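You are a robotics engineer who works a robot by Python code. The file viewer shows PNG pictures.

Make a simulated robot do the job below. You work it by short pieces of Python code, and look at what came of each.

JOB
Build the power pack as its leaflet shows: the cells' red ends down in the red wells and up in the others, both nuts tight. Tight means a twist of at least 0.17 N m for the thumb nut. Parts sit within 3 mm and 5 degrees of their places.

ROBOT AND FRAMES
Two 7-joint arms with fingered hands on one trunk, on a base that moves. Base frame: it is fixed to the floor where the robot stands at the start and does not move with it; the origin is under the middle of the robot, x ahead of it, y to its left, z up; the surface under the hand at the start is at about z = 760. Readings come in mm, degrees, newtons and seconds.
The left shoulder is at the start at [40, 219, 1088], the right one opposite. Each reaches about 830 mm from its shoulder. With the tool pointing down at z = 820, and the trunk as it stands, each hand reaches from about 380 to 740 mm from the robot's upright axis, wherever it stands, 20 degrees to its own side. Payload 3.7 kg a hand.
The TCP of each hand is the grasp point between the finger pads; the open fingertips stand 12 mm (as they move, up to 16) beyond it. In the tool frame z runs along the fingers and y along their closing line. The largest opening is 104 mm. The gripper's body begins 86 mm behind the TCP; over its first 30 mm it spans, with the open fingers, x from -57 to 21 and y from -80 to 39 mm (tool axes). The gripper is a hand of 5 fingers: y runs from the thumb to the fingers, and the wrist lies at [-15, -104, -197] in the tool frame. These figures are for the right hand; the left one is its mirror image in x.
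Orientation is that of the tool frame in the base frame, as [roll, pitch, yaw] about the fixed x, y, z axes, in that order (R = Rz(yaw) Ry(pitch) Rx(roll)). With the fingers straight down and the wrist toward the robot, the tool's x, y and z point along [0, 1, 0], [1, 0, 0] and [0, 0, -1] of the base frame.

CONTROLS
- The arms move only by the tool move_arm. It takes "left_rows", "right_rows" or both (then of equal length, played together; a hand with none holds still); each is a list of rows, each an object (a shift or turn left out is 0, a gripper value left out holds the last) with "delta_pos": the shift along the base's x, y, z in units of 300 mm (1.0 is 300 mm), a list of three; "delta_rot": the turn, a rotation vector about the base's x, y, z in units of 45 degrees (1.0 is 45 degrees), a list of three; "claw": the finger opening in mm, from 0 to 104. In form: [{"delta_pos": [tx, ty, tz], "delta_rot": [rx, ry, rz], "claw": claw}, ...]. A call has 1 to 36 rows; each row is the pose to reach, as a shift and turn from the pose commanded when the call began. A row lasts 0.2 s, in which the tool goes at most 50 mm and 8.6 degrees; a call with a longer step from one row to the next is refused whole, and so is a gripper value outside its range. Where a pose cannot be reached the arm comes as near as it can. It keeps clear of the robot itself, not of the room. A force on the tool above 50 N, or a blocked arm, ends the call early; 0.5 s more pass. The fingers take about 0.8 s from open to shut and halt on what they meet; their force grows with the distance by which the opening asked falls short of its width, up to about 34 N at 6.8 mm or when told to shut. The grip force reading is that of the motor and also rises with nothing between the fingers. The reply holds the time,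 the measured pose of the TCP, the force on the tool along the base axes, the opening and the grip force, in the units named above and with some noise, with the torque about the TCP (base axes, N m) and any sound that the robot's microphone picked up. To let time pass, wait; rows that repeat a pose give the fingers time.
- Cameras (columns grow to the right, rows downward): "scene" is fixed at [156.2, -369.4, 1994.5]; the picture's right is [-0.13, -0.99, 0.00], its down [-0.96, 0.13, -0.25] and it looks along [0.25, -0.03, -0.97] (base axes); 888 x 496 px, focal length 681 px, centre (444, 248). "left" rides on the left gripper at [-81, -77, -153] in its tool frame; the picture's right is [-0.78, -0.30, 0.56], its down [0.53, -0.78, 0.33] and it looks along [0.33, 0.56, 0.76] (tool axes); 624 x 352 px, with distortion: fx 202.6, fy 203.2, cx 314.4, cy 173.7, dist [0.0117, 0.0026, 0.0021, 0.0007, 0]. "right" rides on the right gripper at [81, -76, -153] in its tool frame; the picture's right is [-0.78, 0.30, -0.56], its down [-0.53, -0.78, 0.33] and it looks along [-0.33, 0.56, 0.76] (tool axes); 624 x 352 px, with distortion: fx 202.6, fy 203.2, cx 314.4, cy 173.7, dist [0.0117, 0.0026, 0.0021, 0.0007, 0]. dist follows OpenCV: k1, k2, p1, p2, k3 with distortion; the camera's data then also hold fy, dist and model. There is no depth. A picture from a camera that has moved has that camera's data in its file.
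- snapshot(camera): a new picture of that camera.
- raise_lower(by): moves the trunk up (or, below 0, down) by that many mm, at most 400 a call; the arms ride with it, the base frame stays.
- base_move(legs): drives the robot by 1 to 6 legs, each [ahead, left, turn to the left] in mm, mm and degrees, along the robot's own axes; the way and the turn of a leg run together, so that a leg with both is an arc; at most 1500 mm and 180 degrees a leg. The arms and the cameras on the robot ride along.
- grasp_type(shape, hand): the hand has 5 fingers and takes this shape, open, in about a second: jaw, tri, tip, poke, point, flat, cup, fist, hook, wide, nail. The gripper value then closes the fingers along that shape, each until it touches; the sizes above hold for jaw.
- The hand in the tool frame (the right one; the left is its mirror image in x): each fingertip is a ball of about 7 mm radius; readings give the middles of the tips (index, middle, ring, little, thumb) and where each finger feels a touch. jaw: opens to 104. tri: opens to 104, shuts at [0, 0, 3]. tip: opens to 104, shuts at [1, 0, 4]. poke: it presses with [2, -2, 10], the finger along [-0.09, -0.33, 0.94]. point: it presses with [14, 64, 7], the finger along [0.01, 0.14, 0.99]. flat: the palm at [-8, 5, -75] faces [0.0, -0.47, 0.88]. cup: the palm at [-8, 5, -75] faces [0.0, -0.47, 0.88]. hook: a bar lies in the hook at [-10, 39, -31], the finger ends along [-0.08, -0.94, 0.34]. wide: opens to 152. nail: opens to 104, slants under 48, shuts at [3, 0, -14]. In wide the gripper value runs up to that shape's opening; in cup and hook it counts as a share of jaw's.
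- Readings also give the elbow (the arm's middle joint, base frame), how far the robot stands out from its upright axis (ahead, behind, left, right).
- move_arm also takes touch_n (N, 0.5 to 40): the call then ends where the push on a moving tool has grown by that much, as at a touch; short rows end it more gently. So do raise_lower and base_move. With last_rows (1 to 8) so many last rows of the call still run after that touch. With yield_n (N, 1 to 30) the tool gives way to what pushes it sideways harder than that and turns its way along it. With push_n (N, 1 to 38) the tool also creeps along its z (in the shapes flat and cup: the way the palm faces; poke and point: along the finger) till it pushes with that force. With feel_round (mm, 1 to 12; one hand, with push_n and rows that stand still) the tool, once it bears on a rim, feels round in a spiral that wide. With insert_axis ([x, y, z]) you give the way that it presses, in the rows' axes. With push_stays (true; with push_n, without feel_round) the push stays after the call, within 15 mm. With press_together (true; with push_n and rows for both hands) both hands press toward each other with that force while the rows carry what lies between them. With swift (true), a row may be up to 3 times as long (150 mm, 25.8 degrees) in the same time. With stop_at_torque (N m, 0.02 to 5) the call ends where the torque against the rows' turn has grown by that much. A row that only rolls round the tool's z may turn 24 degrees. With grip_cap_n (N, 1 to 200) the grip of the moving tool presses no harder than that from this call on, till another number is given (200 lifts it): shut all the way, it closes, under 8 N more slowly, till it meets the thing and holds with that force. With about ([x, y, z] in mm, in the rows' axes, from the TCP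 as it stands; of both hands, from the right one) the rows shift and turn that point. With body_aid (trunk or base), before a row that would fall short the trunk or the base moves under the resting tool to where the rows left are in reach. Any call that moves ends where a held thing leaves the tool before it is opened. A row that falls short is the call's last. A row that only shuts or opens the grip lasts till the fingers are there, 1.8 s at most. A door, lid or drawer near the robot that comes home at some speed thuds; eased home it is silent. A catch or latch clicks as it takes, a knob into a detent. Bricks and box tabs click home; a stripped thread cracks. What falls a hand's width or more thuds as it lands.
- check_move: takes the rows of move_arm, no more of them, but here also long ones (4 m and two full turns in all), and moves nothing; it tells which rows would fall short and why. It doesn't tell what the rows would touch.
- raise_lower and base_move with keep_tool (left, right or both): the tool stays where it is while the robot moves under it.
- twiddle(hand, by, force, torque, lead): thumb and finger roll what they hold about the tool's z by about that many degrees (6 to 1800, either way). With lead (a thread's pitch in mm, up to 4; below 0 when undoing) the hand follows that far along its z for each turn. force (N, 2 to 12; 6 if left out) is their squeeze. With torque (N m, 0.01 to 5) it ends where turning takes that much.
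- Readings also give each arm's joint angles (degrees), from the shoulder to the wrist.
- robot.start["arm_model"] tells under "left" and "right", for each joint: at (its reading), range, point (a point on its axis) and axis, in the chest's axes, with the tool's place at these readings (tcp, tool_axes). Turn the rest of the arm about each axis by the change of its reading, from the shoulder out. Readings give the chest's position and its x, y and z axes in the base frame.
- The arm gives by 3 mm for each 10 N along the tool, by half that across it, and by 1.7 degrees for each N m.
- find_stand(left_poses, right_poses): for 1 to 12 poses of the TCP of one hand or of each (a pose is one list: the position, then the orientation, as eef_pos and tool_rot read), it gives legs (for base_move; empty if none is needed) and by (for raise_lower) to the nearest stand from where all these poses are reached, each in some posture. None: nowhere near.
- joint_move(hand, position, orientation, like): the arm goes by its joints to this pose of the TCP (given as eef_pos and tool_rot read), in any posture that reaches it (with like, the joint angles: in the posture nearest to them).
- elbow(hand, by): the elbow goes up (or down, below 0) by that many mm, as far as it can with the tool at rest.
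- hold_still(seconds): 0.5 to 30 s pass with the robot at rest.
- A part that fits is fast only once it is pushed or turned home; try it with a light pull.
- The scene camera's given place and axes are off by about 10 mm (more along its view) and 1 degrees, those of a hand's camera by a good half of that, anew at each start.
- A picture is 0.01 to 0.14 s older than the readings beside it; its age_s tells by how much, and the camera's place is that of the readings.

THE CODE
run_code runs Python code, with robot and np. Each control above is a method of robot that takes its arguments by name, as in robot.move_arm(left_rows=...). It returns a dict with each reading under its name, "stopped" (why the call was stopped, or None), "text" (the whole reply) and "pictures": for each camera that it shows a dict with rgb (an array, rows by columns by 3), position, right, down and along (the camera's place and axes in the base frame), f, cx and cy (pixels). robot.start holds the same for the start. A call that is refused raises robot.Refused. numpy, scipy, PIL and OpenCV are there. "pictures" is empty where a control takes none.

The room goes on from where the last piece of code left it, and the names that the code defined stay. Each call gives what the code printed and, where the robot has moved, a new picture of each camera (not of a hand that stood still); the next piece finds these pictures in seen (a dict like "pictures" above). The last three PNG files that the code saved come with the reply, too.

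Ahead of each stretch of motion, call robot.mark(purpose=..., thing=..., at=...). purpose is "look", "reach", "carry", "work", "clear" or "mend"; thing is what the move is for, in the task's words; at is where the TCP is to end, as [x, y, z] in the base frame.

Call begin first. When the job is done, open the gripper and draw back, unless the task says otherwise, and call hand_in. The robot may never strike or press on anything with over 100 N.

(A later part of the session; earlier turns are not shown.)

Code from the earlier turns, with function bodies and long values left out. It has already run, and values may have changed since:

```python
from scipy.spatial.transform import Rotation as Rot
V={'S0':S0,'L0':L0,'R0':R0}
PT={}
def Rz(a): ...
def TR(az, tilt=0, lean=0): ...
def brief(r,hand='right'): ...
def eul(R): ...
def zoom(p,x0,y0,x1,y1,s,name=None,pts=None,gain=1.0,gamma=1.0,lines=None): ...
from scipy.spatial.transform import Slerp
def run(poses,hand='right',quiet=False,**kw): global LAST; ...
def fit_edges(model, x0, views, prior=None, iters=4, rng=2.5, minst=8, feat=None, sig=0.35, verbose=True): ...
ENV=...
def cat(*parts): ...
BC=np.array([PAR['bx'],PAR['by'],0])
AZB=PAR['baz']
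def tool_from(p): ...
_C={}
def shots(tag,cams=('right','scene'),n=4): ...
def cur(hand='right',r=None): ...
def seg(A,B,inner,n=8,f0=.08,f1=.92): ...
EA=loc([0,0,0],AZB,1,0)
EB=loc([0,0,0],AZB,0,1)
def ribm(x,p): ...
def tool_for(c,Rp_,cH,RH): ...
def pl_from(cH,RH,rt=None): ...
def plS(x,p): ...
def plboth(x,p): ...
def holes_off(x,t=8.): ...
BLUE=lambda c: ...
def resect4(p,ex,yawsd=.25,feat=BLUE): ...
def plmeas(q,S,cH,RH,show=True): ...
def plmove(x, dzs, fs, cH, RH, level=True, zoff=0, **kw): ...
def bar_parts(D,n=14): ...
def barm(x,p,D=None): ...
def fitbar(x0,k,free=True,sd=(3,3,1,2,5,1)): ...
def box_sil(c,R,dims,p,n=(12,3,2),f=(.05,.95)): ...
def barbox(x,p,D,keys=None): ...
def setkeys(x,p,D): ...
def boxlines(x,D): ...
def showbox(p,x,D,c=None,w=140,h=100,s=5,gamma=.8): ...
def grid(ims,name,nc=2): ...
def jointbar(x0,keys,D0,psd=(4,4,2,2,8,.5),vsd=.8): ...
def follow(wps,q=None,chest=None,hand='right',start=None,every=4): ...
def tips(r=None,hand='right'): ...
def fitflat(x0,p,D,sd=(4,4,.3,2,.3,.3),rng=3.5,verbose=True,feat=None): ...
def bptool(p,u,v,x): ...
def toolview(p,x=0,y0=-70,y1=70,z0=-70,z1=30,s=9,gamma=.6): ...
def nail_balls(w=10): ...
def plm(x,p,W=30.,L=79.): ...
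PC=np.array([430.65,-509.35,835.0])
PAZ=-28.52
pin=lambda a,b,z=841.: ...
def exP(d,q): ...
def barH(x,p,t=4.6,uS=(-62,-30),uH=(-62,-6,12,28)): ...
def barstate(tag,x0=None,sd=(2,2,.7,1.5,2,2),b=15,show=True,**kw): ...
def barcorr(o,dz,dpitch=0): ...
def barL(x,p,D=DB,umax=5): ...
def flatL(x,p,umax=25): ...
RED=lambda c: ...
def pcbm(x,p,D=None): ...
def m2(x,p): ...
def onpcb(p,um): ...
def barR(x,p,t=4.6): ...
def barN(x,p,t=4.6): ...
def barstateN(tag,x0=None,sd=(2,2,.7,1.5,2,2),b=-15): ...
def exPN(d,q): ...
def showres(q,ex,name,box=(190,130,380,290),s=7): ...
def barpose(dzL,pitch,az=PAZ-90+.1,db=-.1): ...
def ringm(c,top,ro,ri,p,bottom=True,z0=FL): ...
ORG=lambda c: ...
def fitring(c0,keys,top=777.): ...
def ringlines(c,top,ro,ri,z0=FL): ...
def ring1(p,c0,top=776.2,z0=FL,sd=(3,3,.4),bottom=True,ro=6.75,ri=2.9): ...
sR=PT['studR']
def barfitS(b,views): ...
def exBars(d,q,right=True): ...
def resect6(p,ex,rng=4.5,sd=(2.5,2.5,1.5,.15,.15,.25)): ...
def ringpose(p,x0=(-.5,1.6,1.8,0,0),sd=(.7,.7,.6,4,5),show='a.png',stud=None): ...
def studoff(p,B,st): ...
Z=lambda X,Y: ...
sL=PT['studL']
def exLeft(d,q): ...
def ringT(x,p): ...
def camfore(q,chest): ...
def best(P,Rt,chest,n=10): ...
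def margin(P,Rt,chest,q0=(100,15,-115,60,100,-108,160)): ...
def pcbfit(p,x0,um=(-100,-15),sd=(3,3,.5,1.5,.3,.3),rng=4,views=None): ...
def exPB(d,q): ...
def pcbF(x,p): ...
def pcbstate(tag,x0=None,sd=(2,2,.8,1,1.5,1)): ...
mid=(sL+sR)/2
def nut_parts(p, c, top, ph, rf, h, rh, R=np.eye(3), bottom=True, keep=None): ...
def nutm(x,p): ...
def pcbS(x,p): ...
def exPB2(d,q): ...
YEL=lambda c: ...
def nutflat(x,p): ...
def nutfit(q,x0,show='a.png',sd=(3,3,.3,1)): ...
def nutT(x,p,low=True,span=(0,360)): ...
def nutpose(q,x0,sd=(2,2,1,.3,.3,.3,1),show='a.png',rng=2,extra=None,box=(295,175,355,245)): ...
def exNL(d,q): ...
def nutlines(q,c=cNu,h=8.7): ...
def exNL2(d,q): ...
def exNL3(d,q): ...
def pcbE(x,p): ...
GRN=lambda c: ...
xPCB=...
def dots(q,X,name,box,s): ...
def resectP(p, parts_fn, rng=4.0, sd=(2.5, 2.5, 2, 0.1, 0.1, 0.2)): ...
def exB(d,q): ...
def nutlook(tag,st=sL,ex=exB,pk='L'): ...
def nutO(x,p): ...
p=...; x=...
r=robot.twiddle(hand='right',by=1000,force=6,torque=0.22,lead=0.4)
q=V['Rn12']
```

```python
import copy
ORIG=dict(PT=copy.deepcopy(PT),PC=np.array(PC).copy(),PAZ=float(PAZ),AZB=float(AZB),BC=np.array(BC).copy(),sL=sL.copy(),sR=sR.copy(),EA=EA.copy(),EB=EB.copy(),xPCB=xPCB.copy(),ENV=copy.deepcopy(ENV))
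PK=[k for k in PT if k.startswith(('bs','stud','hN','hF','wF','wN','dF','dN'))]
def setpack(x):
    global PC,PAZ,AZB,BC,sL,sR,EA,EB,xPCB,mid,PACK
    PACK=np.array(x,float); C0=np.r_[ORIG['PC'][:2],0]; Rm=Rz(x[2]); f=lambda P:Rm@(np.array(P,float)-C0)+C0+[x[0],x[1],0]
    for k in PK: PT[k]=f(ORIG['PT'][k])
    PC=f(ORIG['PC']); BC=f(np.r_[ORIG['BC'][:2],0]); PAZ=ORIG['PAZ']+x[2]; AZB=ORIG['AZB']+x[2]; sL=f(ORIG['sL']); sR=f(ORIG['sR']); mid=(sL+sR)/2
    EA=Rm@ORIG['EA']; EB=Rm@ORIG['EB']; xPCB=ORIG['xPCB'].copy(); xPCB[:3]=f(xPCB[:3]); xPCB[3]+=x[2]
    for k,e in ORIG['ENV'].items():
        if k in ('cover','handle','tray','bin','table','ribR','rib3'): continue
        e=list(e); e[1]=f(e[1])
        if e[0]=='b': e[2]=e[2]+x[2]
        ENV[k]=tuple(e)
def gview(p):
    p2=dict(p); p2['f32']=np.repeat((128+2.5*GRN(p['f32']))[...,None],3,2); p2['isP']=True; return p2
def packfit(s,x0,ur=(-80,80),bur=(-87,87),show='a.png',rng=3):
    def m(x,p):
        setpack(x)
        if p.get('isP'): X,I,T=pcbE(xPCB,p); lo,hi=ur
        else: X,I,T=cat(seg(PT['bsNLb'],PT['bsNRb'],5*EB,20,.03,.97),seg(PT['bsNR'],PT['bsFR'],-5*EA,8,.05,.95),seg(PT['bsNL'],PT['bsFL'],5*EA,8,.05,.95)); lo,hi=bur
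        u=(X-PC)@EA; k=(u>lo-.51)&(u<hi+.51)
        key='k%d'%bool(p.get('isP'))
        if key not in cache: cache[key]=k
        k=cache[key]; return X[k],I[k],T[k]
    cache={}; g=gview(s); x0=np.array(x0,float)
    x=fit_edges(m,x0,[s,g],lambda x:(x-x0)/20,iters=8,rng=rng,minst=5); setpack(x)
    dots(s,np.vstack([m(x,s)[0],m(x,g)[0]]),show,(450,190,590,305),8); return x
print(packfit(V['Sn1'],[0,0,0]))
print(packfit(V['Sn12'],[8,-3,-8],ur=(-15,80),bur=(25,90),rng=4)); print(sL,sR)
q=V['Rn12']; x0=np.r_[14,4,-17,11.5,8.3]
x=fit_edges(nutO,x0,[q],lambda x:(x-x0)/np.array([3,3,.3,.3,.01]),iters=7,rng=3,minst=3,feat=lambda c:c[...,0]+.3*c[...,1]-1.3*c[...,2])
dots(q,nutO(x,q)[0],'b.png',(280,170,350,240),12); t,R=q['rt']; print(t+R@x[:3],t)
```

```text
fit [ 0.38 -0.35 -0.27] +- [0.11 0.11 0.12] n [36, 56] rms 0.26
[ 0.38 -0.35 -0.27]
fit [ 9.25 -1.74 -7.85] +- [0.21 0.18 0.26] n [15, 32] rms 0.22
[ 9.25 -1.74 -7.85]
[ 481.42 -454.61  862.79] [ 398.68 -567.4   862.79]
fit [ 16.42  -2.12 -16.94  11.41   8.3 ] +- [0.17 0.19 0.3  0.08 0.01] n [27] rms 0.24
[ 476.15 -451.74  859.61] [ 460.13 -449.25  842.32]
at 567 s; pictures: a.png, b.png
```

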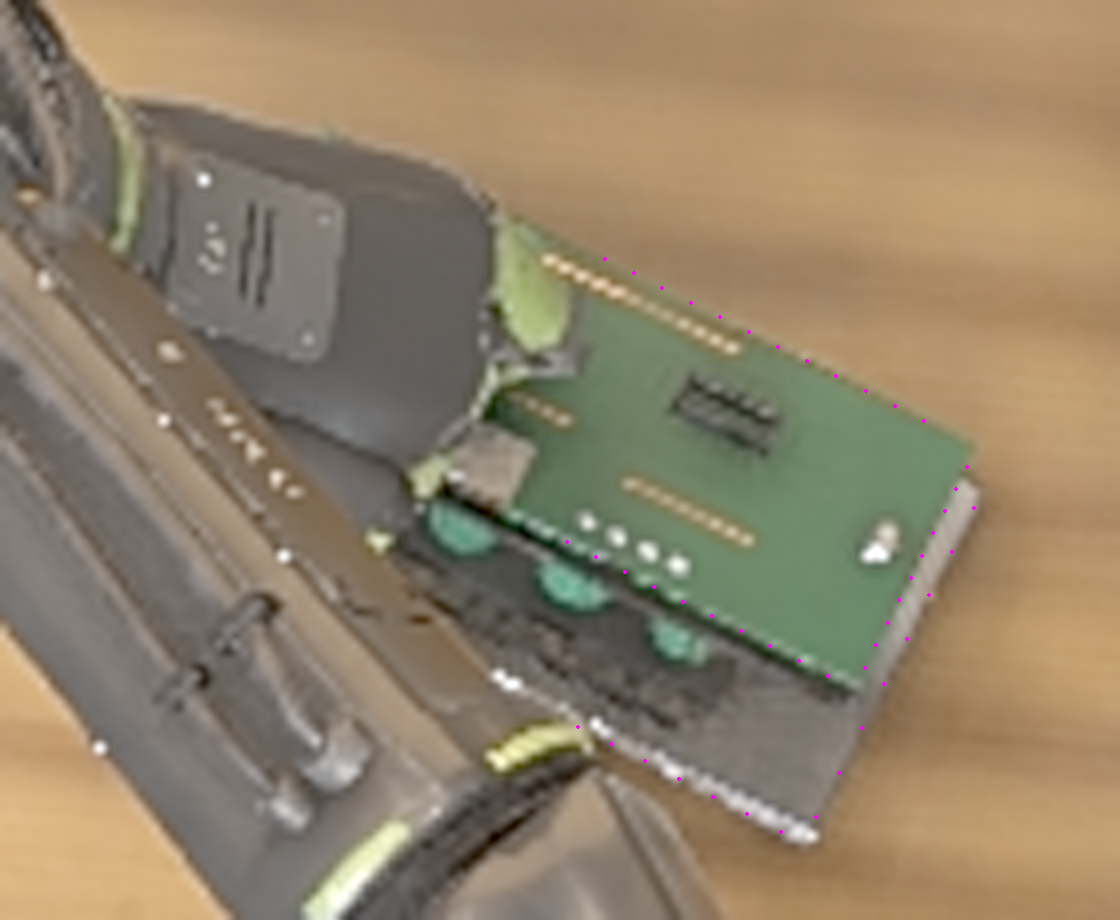

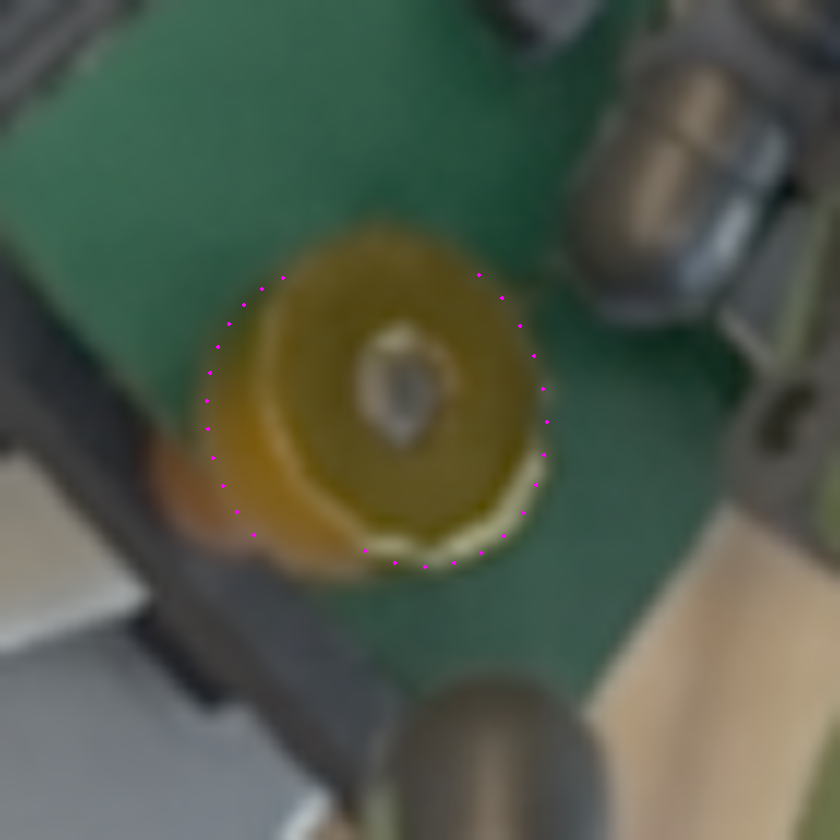

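```python
s=robot.snapshot(camera='right'); print({k:s[k] for k in s if k.startswith('right_') and 'finger' not in k})
t,R=cur(); nutW=t+R@[15.75,-1.35,-15.6]; idx=t+R@[1.9,16,-14.3]
R2=TR(-105.3,0,3.5)
g=nutW-R2@[1.0,0.8,-15.6]; g[2]=idx[2]+1.1-(R2@[1.9,16,-14.3])[2]
print(g-t,eul(R2))
robot.mark(purpose='mend',thing='thumb nut',at=[float(v) for v in g])
sl=Slerp([0,1],Rot.from_matrix([R,R2]))
ps=[(t+[0,0,2]+R@[1,-1.5,0],R,36)]+[(t+(g-t)*f+[0,0,h],sl(f).as_matrix(),36) for f,h in ((.35,2),(.7,1.5),(1,.6),(1,0))]
r=run(ps,touch_n=4)
shots('n13',['right','scene'],4); q=V['Rn13']
def nutside(q,x0,sd=(3,3,.3,.3,.01),show='b.png'):
    x0=np.r_[x0,11.45,8.3]
    x=fit_edges(nutO,x0,[q],lambda x:(x-x0)/np.array(sd),iters=7,rng=3,minst=3,feat=lambda c:c[...,0]+.3*c[...,1]-1.3*c[...,2])
    dots(q,nutO(x,q)[0],show,(290,170,360,245),12); return x
xo=nutside(q,[1,.8,-16])
```

```text
{}
[14.19 -2.93 -0.09] [176.5, 0.0, -15.29999999999999]
t 567.9 stopped: stopped in row 4 (right hand): the force on the tool changed by as much as was asked; the commanded pose now lies on the row's line, as far along as the tool got | pos [466.4, -451.5, 843.9] rot [178.3, -0.2, -15.8] F [0.6, 0.6, 0.3] T [-0.02, 0.0, 0.02] w 35.6 gf 0.0
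  q [120.1, 54.0, -126.1, 90.4, 79.6, -106.7, 133.5] tips [2.0, 25.0, -14.0] [1.0, -26.6, -15.6] chest [0.5, 0.1, 996.3]
  >> right joints allow a turn about the tool's z of: [60.0, -270.0]
  >> stopped in row 4 (right hand): the force on the tool changed by as much as was asked; the commanded pose now lies on the row's line, as far along as the tool got
fit [  8.25  -1.44 -15.96  11.52   8.3 ] +- [0.19 0.2  0.3  0.08 0.01] n [27] rms 0.24
at 568 s; pictures: scene, right, b.png
```

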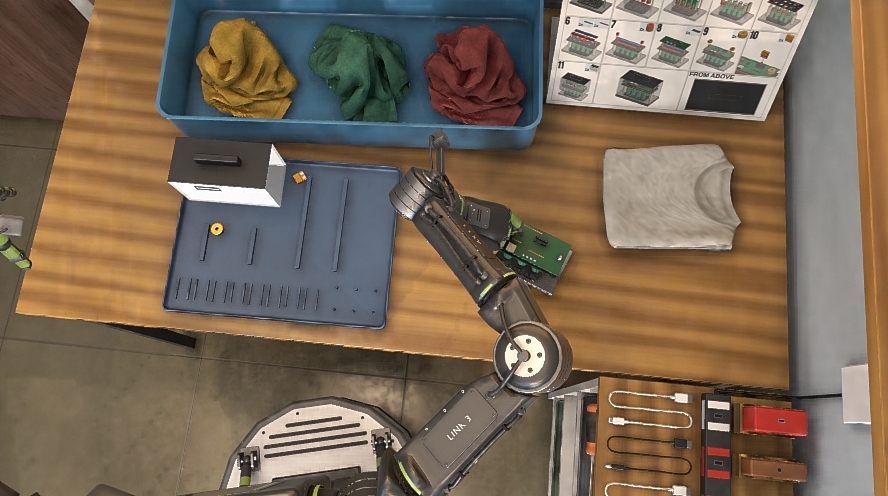

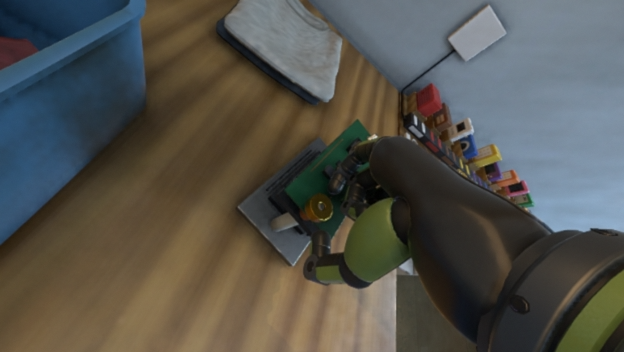

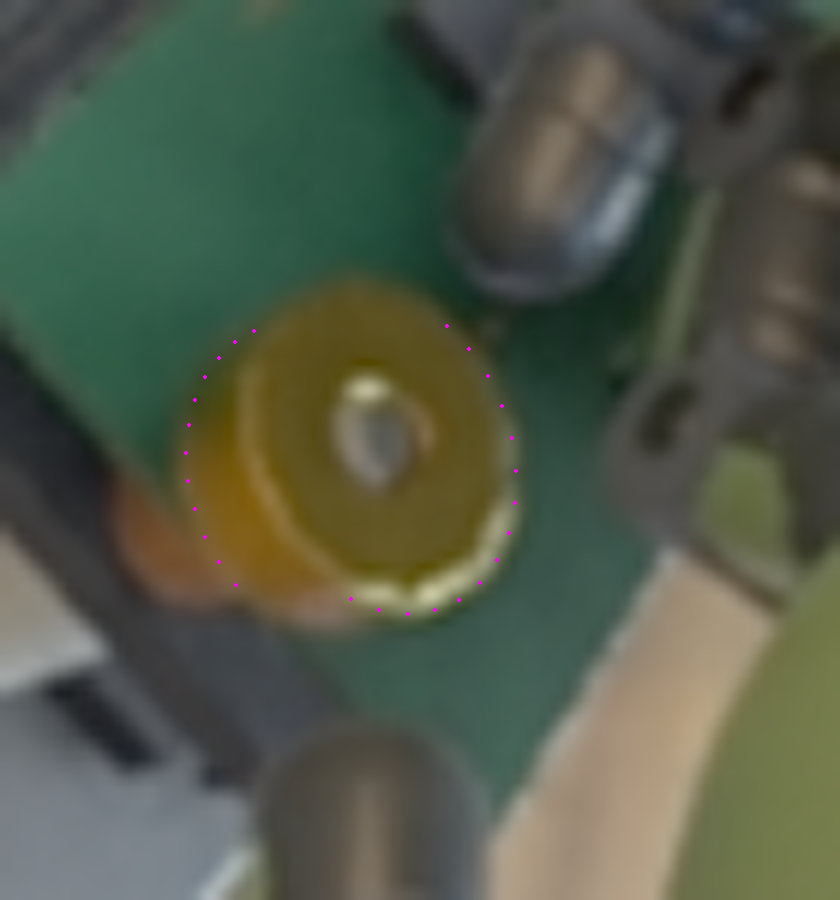

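```python
print(packfit(V['Sn13'],PACK,ur=(-5,80),bur=(40,90),rng=3))
t,R=cur(); nutW=t+R@[7.5,-0.5,-14.3]; idx=t+R@[1.9,16,-14.3]
g=nutW-R2@[1.0,0.8,-15.6]; g[2]=idx[2]-0.7-(R2@[1.9,16,-14.3])[2]; print(g-t)
sl=Slerp([0,1],Rot.from_matrix([R,R2]))
ps=[(t+(g-t)*f+[0,0,h],sl(f).as_matrix(),32) for f,h in ((.45,.5),(.9,.6),(1,0))]
r=run(ps,touch_n=4)
shots('n14',['right','scene'],4); q=V['Rn14']; xo=nutside(q,[1,.8,-15.5])
```

```text
fit [ 9.24 -1.62 -7.8 ] +- [0.22 0.19 0.28] n [13, 31] rms 0.21
[ 9.24 -1.62 -7.8 ]
[ 6.41 -1.01 -1.18]
t 568.8 stopped: None | pos [473.5, -454.2, 843.4] rot [176.1, 0.0, -15.1] F [0.9, 0.7, 0.7] T [-0.02, 0.02, 0.01] w 30.9 gf 0.1
  q [119.1, 52.0, -126.5, 88.6, 78.7, -107.0, 132.8] tips [1.2, 22.7, -14.3] [2.6, -23.2, -14.7] chest [0.7, 0.5, 996.3]
  >> right_touch: [[0.1, 35.3, -11.2], -, -, -, -]
  >> right joints allow a turn about the tool's z of: [70.0, -240.0]
fit [  0.15   0.4  -15.51  11.52   8.3 ] +- [0.21 0.2  0.3  0.08 0.01] n [27] rms 0.2
at 569 s; pictures: scene, right, a.png, b.png
```

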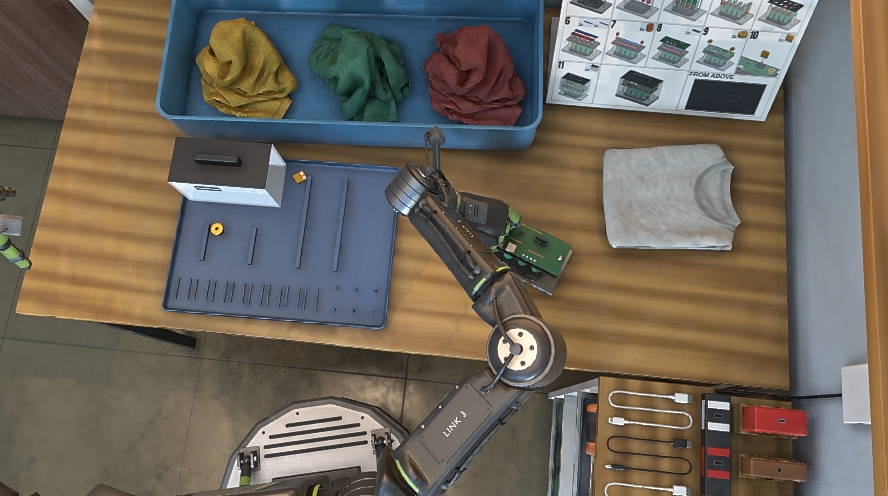

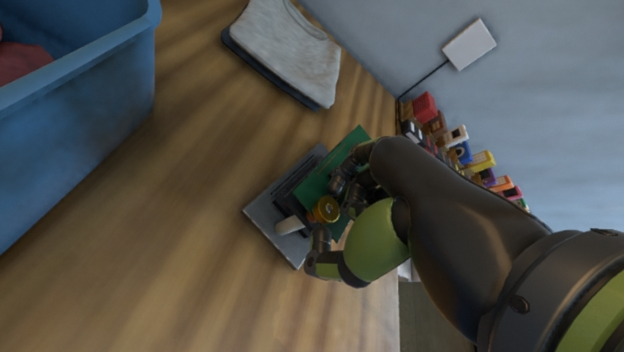

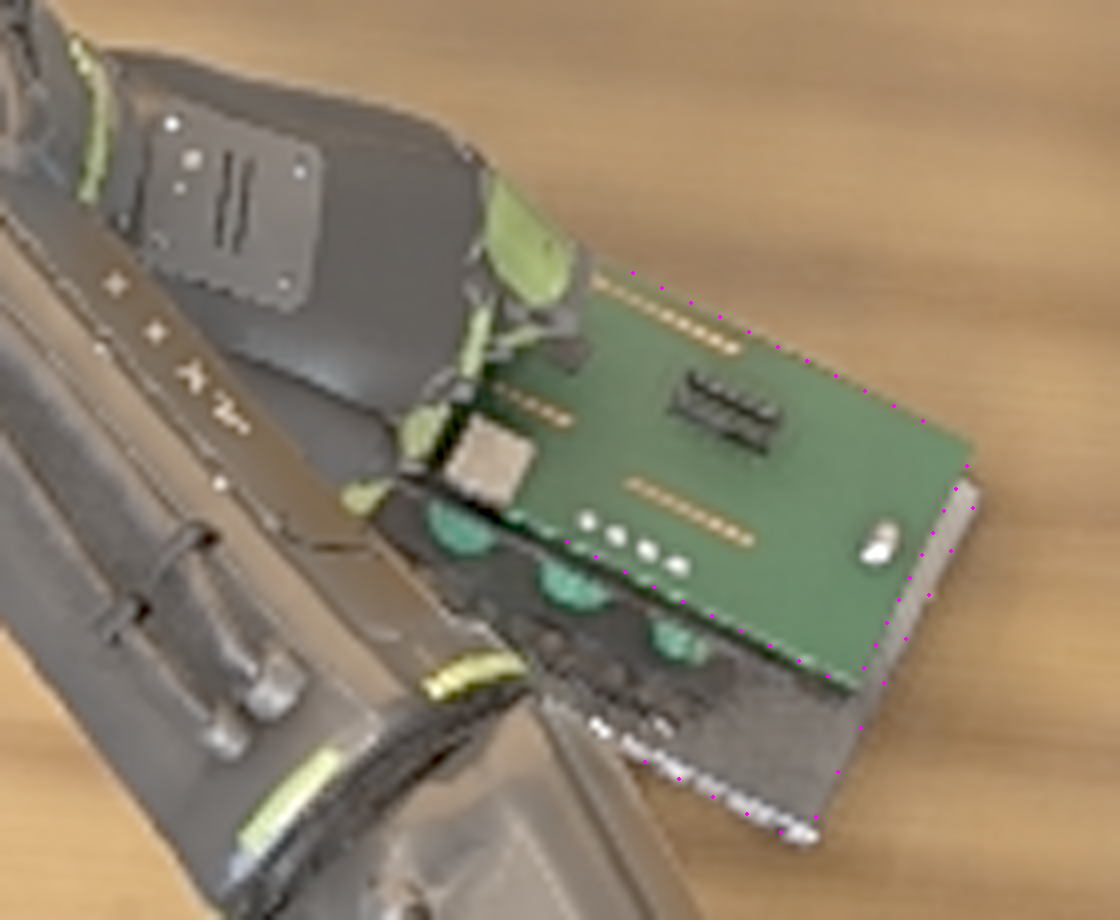

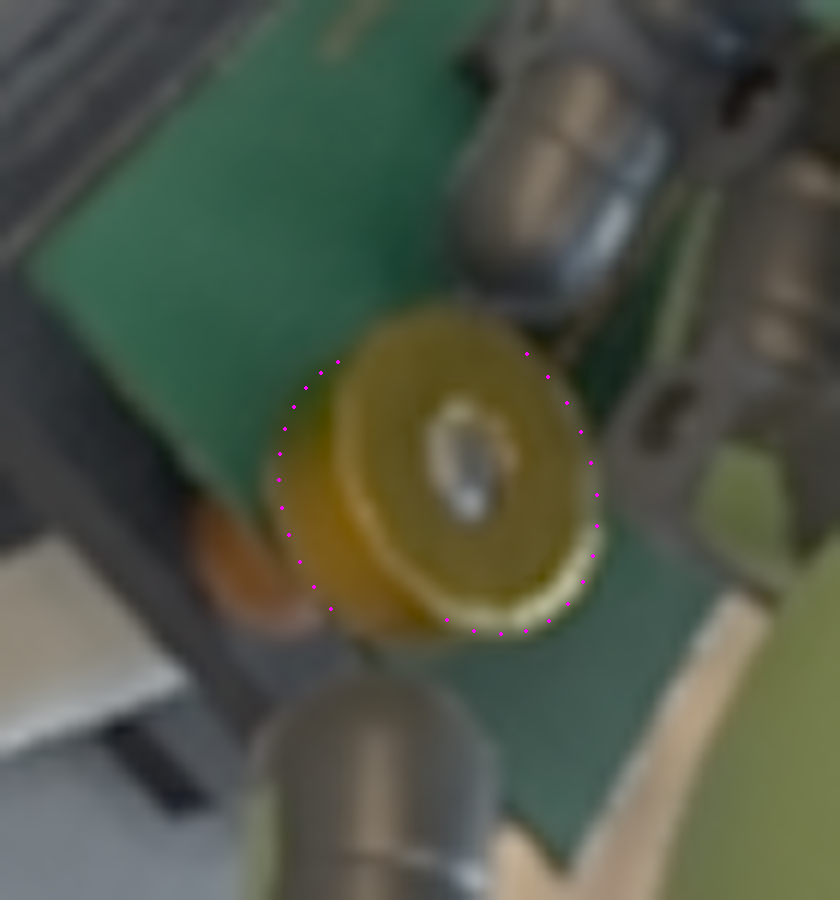

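```python
t,R=cur()
robot.mark(purpose='work',thing='thumb nut',at=[float(v) for v in t])
r=run([(t+R@[-.5,0,0],R,0)],grip_cap_n=25)
shots('n15',['right'],3); xo=nutside(V['Rn15'],[.6,.5,-15.5])
```

```text
t 570.3 stopped: None | pos [472.1, -453.9, 843.5] rot [176.1, 0.0, -15.3] F [-1.7, 0.5, -0.3] T [-0.01, -0.07, -0.12] w 11.8 gf 25.2
  q [119.1, 52.1, -126.5, 88.8, 78.7, -107.0, 133.0] tips [6.0, 10.8, -14.5] [3.4, -12.6, -16.1] chest [0.4, 0.6, 996.3]
  >> right_touch: [[5.8, 10.5, -15.4], -, -, -, [2.7, -11.9, -15.3]]
  >> right joints allow a turn about the tool's z of: [70.0, -250.0]
fit [  1.07   0.91 -15.51  11.49   8.3 ] +- [0.21 0.24 0.3  0.09 0.01] n [22] rms 0.28
at 570 s; pictures: scene, right, b.png
```

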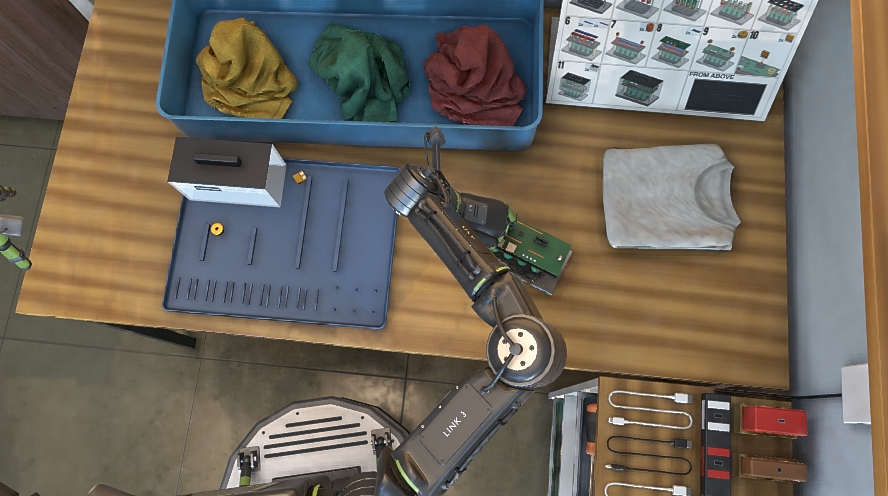

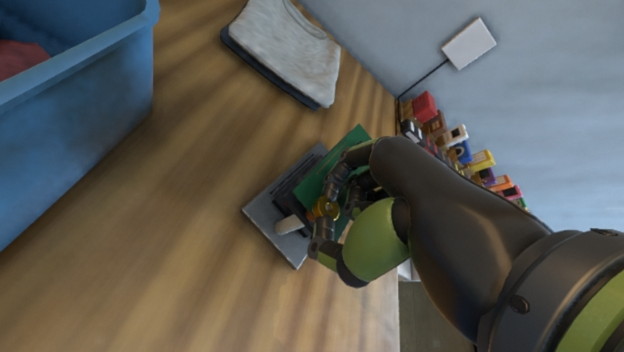

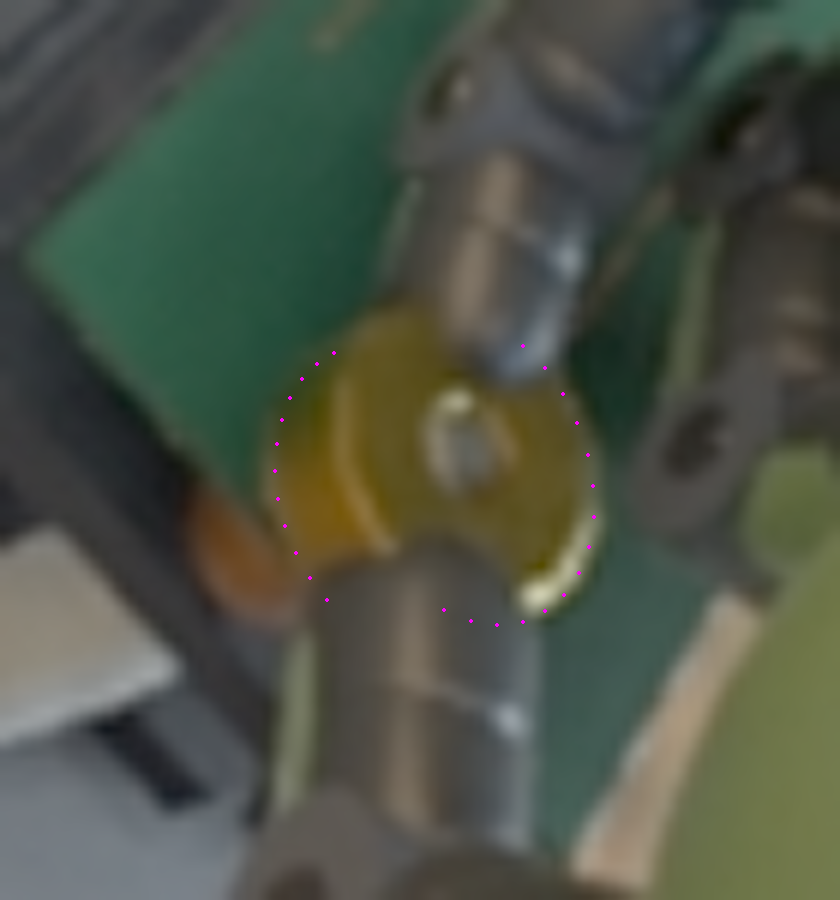

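```python
def turn(degs,cT=(2.5,.3,-12),shift=None,**kw):
    t,R=cur(); c=t+R@np.array(cT); ps=[]
    for d in degs:
        Rm=Rz(-d); s=0 if shift is None else np.array(shift)*d/degs[-1]
        ps.append((c+Rm@(t-c)+s,Rm@R,None))
    return run(ps,**kw)
r=turn([2,4,6,8,10,12],stop_at_torque=0.33)
shots('n16',['right','scene'],3); xo=nutside(V['Rn16'],xo[:3]); print(packfit(V['Sn16'],PACK,ur=(5,80),bur=(55,90),rng=3))
```

```text
t 571.9 stopped: None | pos [472.6, -453.7, 842.6] rot [176.1, 0.2, -26.7] F [2.9, -1.0, 1.3] T [0.0, 0.04, 0.08] w 8.5 gf 24.7
  q [116.3, 49.0, -124.8, 81.4, 83.7, -111.2, 139.7] tips [3.9, 10.2, -15.0] [1.8, -13.5, -16.3] chest [1.9, 0.4, 997.1]
  >> right_touch: [[4.3, 10.7, -13.8], -, -, -, [1.2, -11.2, -16.1]]
  >> right joints allow a turn about the tool's z of: [50.0, -250.0]
fit [  0.2    0.36 -15.51  11.28   8.3 ] +- [0.21 0.25 0.3  0.09 0.01] n [22] rms 0.29
fit [ 8.93 -1.46 -7.59] +- [0.25 0.21 0.3 ] n [12, 29] rms 0.21
[ 8.93 -1.46 -7.59]
at 572 s; pictures: scene, right, b.png, a.png
```

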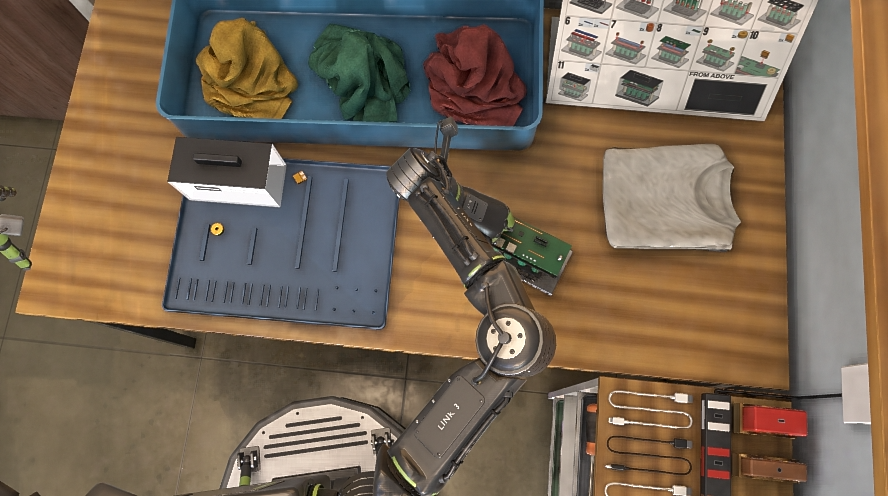

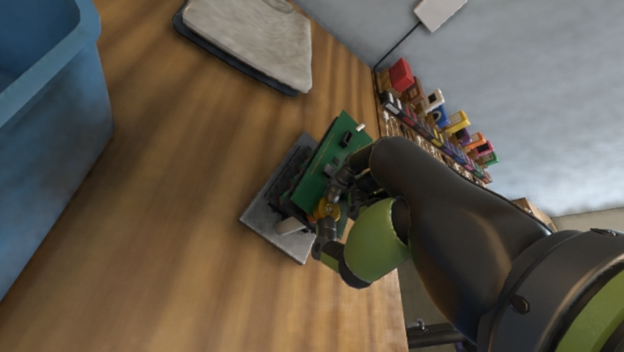

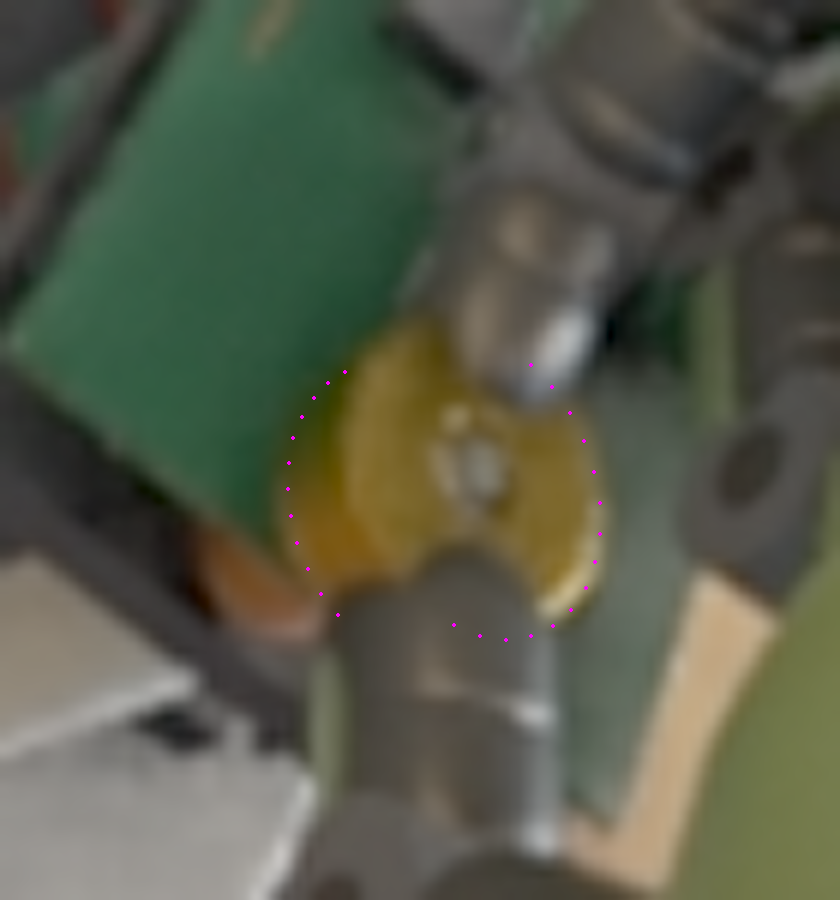

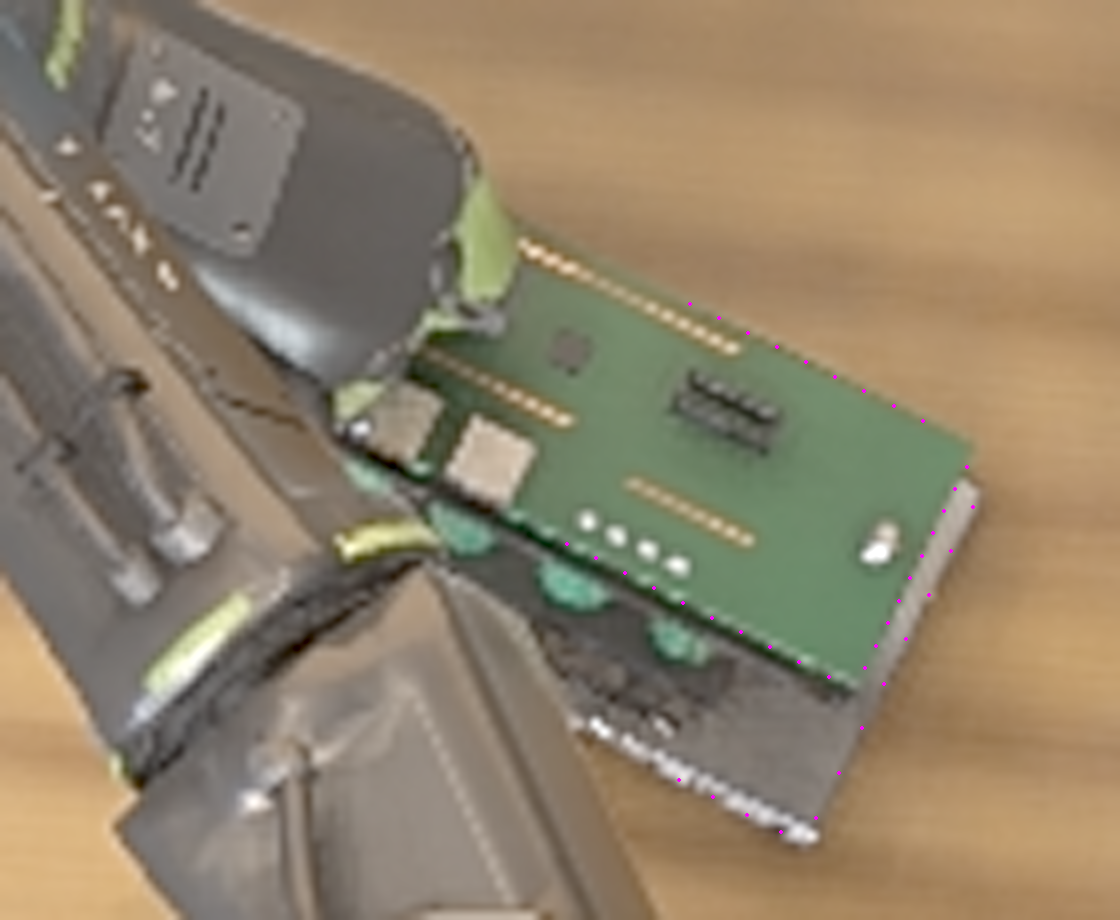

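```python
r=turn([1.5,3,4.5,6,7.5,9,10.5,12,13.5,15],stop_at_torque=0.17)
shots('n17',['right','scene'],3); xo=nutside(V['Rn17'],xo[:3]); print(packfit(V['Sn17'],PACK,ur=(5,80),bur=(60,90),rng=3))
```

```text
t 575.1 stopped: stopped in row 9 (right hand): the torque grew by the amount asked; the commanded pose is now the measured one | pos [472.7, -453.3, 842.8] rot [176.1, 0.0, -38.6] F [1.9, -1.1, -0.1] T [0.01, 0.03, 0.26] w 7.8 gf 25.0
  q [113.3, 46.3, -123.1, 73.6, 88.4, -115.0, 146.6] tips [3.9, 10.2, -15.0] [-0.9, -13.5, -16.6] chest [1.1, -1.1, 996.4]
  >> right_touch: [[3.8, 8.7, -14.7], -, -, -, [-0.1, -10.4, -15.6]]
  >> right joints allow a turn about the tool's z of: [40.0, -250.0]
  >> stopped in row 9 (right hand): the torque grew by the amount asked; the commanded pose is now the measured one
fit [ -0.8   -0.04 -15.54  11.43   8.3 ] +- [0.21 0.23 0.3  0.09 0.01] n [24] rms 0.26
fit [ 8.95 -1.35 -7.42] +- [0.24 0.2  0.29] n [11, 29] rms 0.2
[ 8.95 -1.35 -7.42]
at 575 s; pictures: scene, right, b.png, a.png
```

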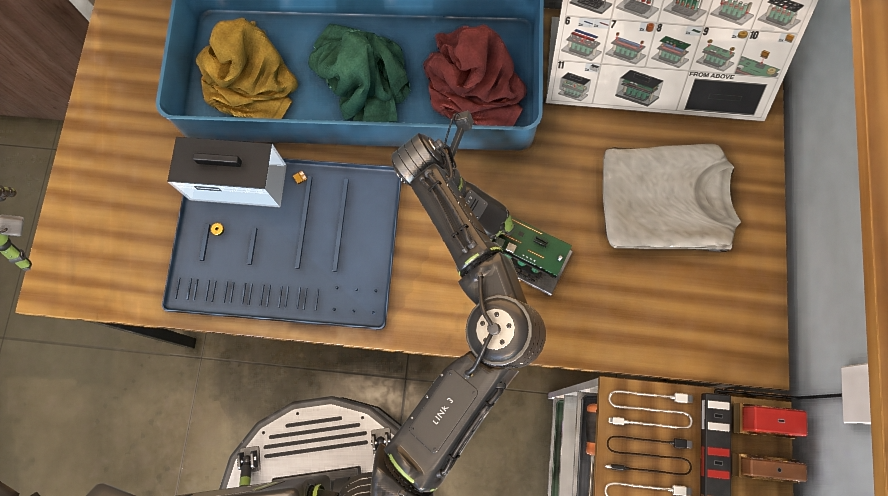

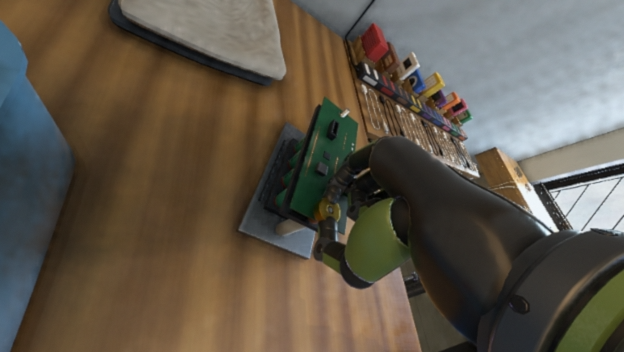

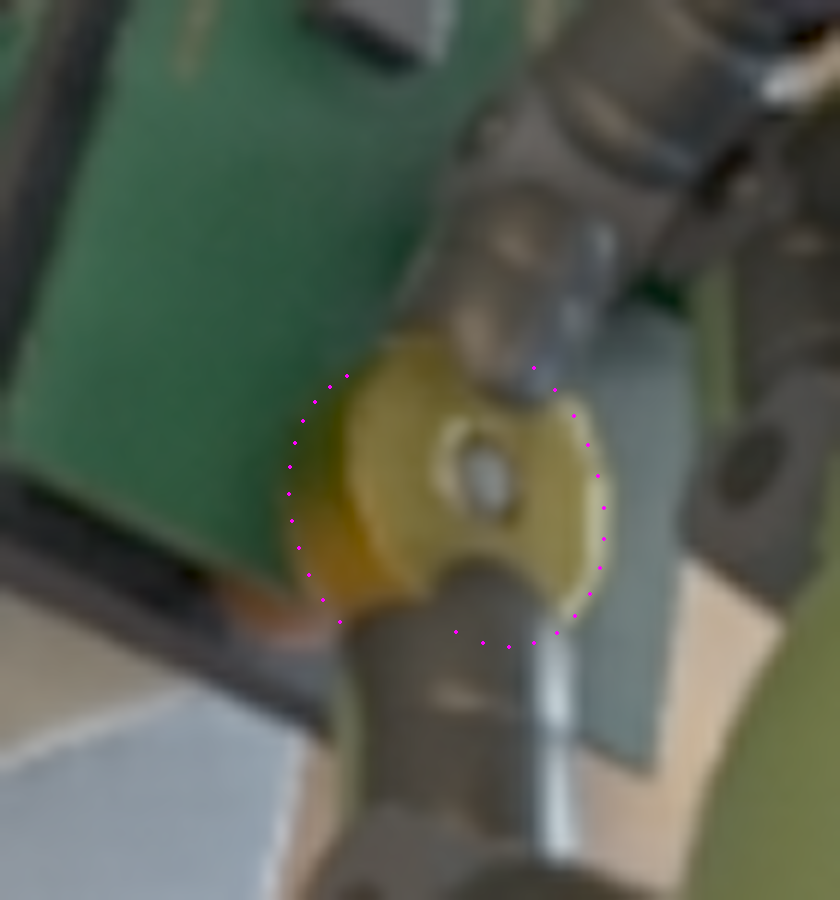

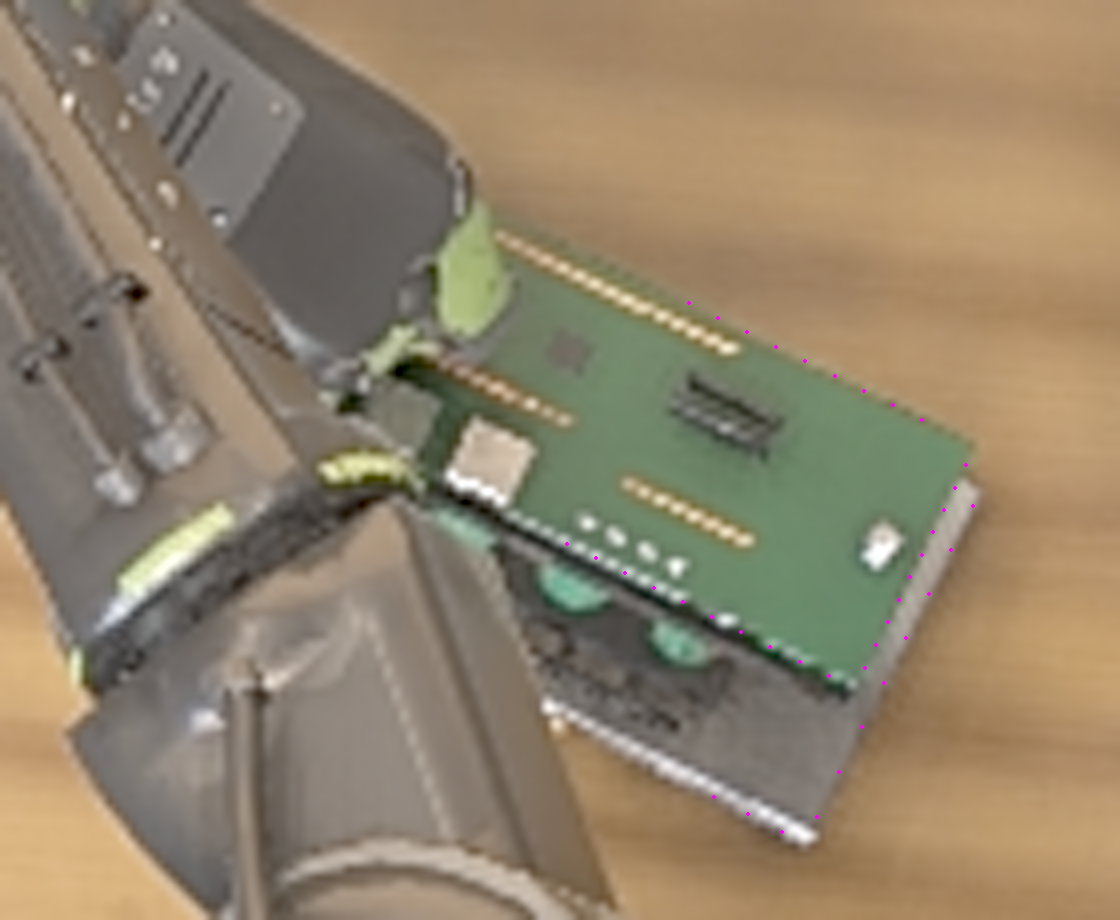

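```python
t,R=cur(); c=t+R@np.array([1.5,0,-12]); d=ORIG['sL']+[.5,-.2,0]-sL; d[2]=0; d*=1.04; print(d)
robot.mark(purpose='mend',thing='base',at=[float(v) for v in t+d])
ps=[]
for f,un in ((0,5),(.05,10),(.2,13),(.4,13),(.6,13),(.8,13),(.95,13),(1,13)):
    Rm=Rz(un+6.5*f); ps.append((c+Rm@(t-c)+d*f,Rm@R,None))
r=run(ps)
shots('n18',['right','scene'],3); xo=nutside(V['Rn18'],xo[:3]); print(packfit(V['Sn18'],[0,0,0],ur=(5,80),bur=(60,90),rng=4))
```

```text
[-16.77   6.22   0.  ]
t 576.9 stopped: None | pos [459.4, -446.0, 847.1] rot [176.1, -0.5, -19.0] F [8.6, 2.7, 8.8] T [0.01, -0.09, 0.13] w 8.6 gf 25.4
  q [118.1, 53.6, -123.3, 91.2, 79.3, -111.2, 137.9] tips [4.2, 8.7, -15.1] [7.6, -13.1, -16.1] chest [2.3, 0.8, 994.7]
  >> right_touch: [[5.1, 9.1, -14.5], -, -, -, [7.5, -11.7, -14.8]]
  >> right joints allow a turn about the tool's z of: [50.0, -280.0]
fit [  4.53  -0.35 -15.47  11.15   8.3 ] +- [0.2  0.23 0.3  0.09 0.01] n [22] rms 0.31
fit [-0.33  4.86 -7.  ] +- [0.26 0.21 0.32] n [11, 29] rms 0.32
[-0.33  4.86 -7.  ]
at 577 s; pictures: scene, right, b.png, a.png
```

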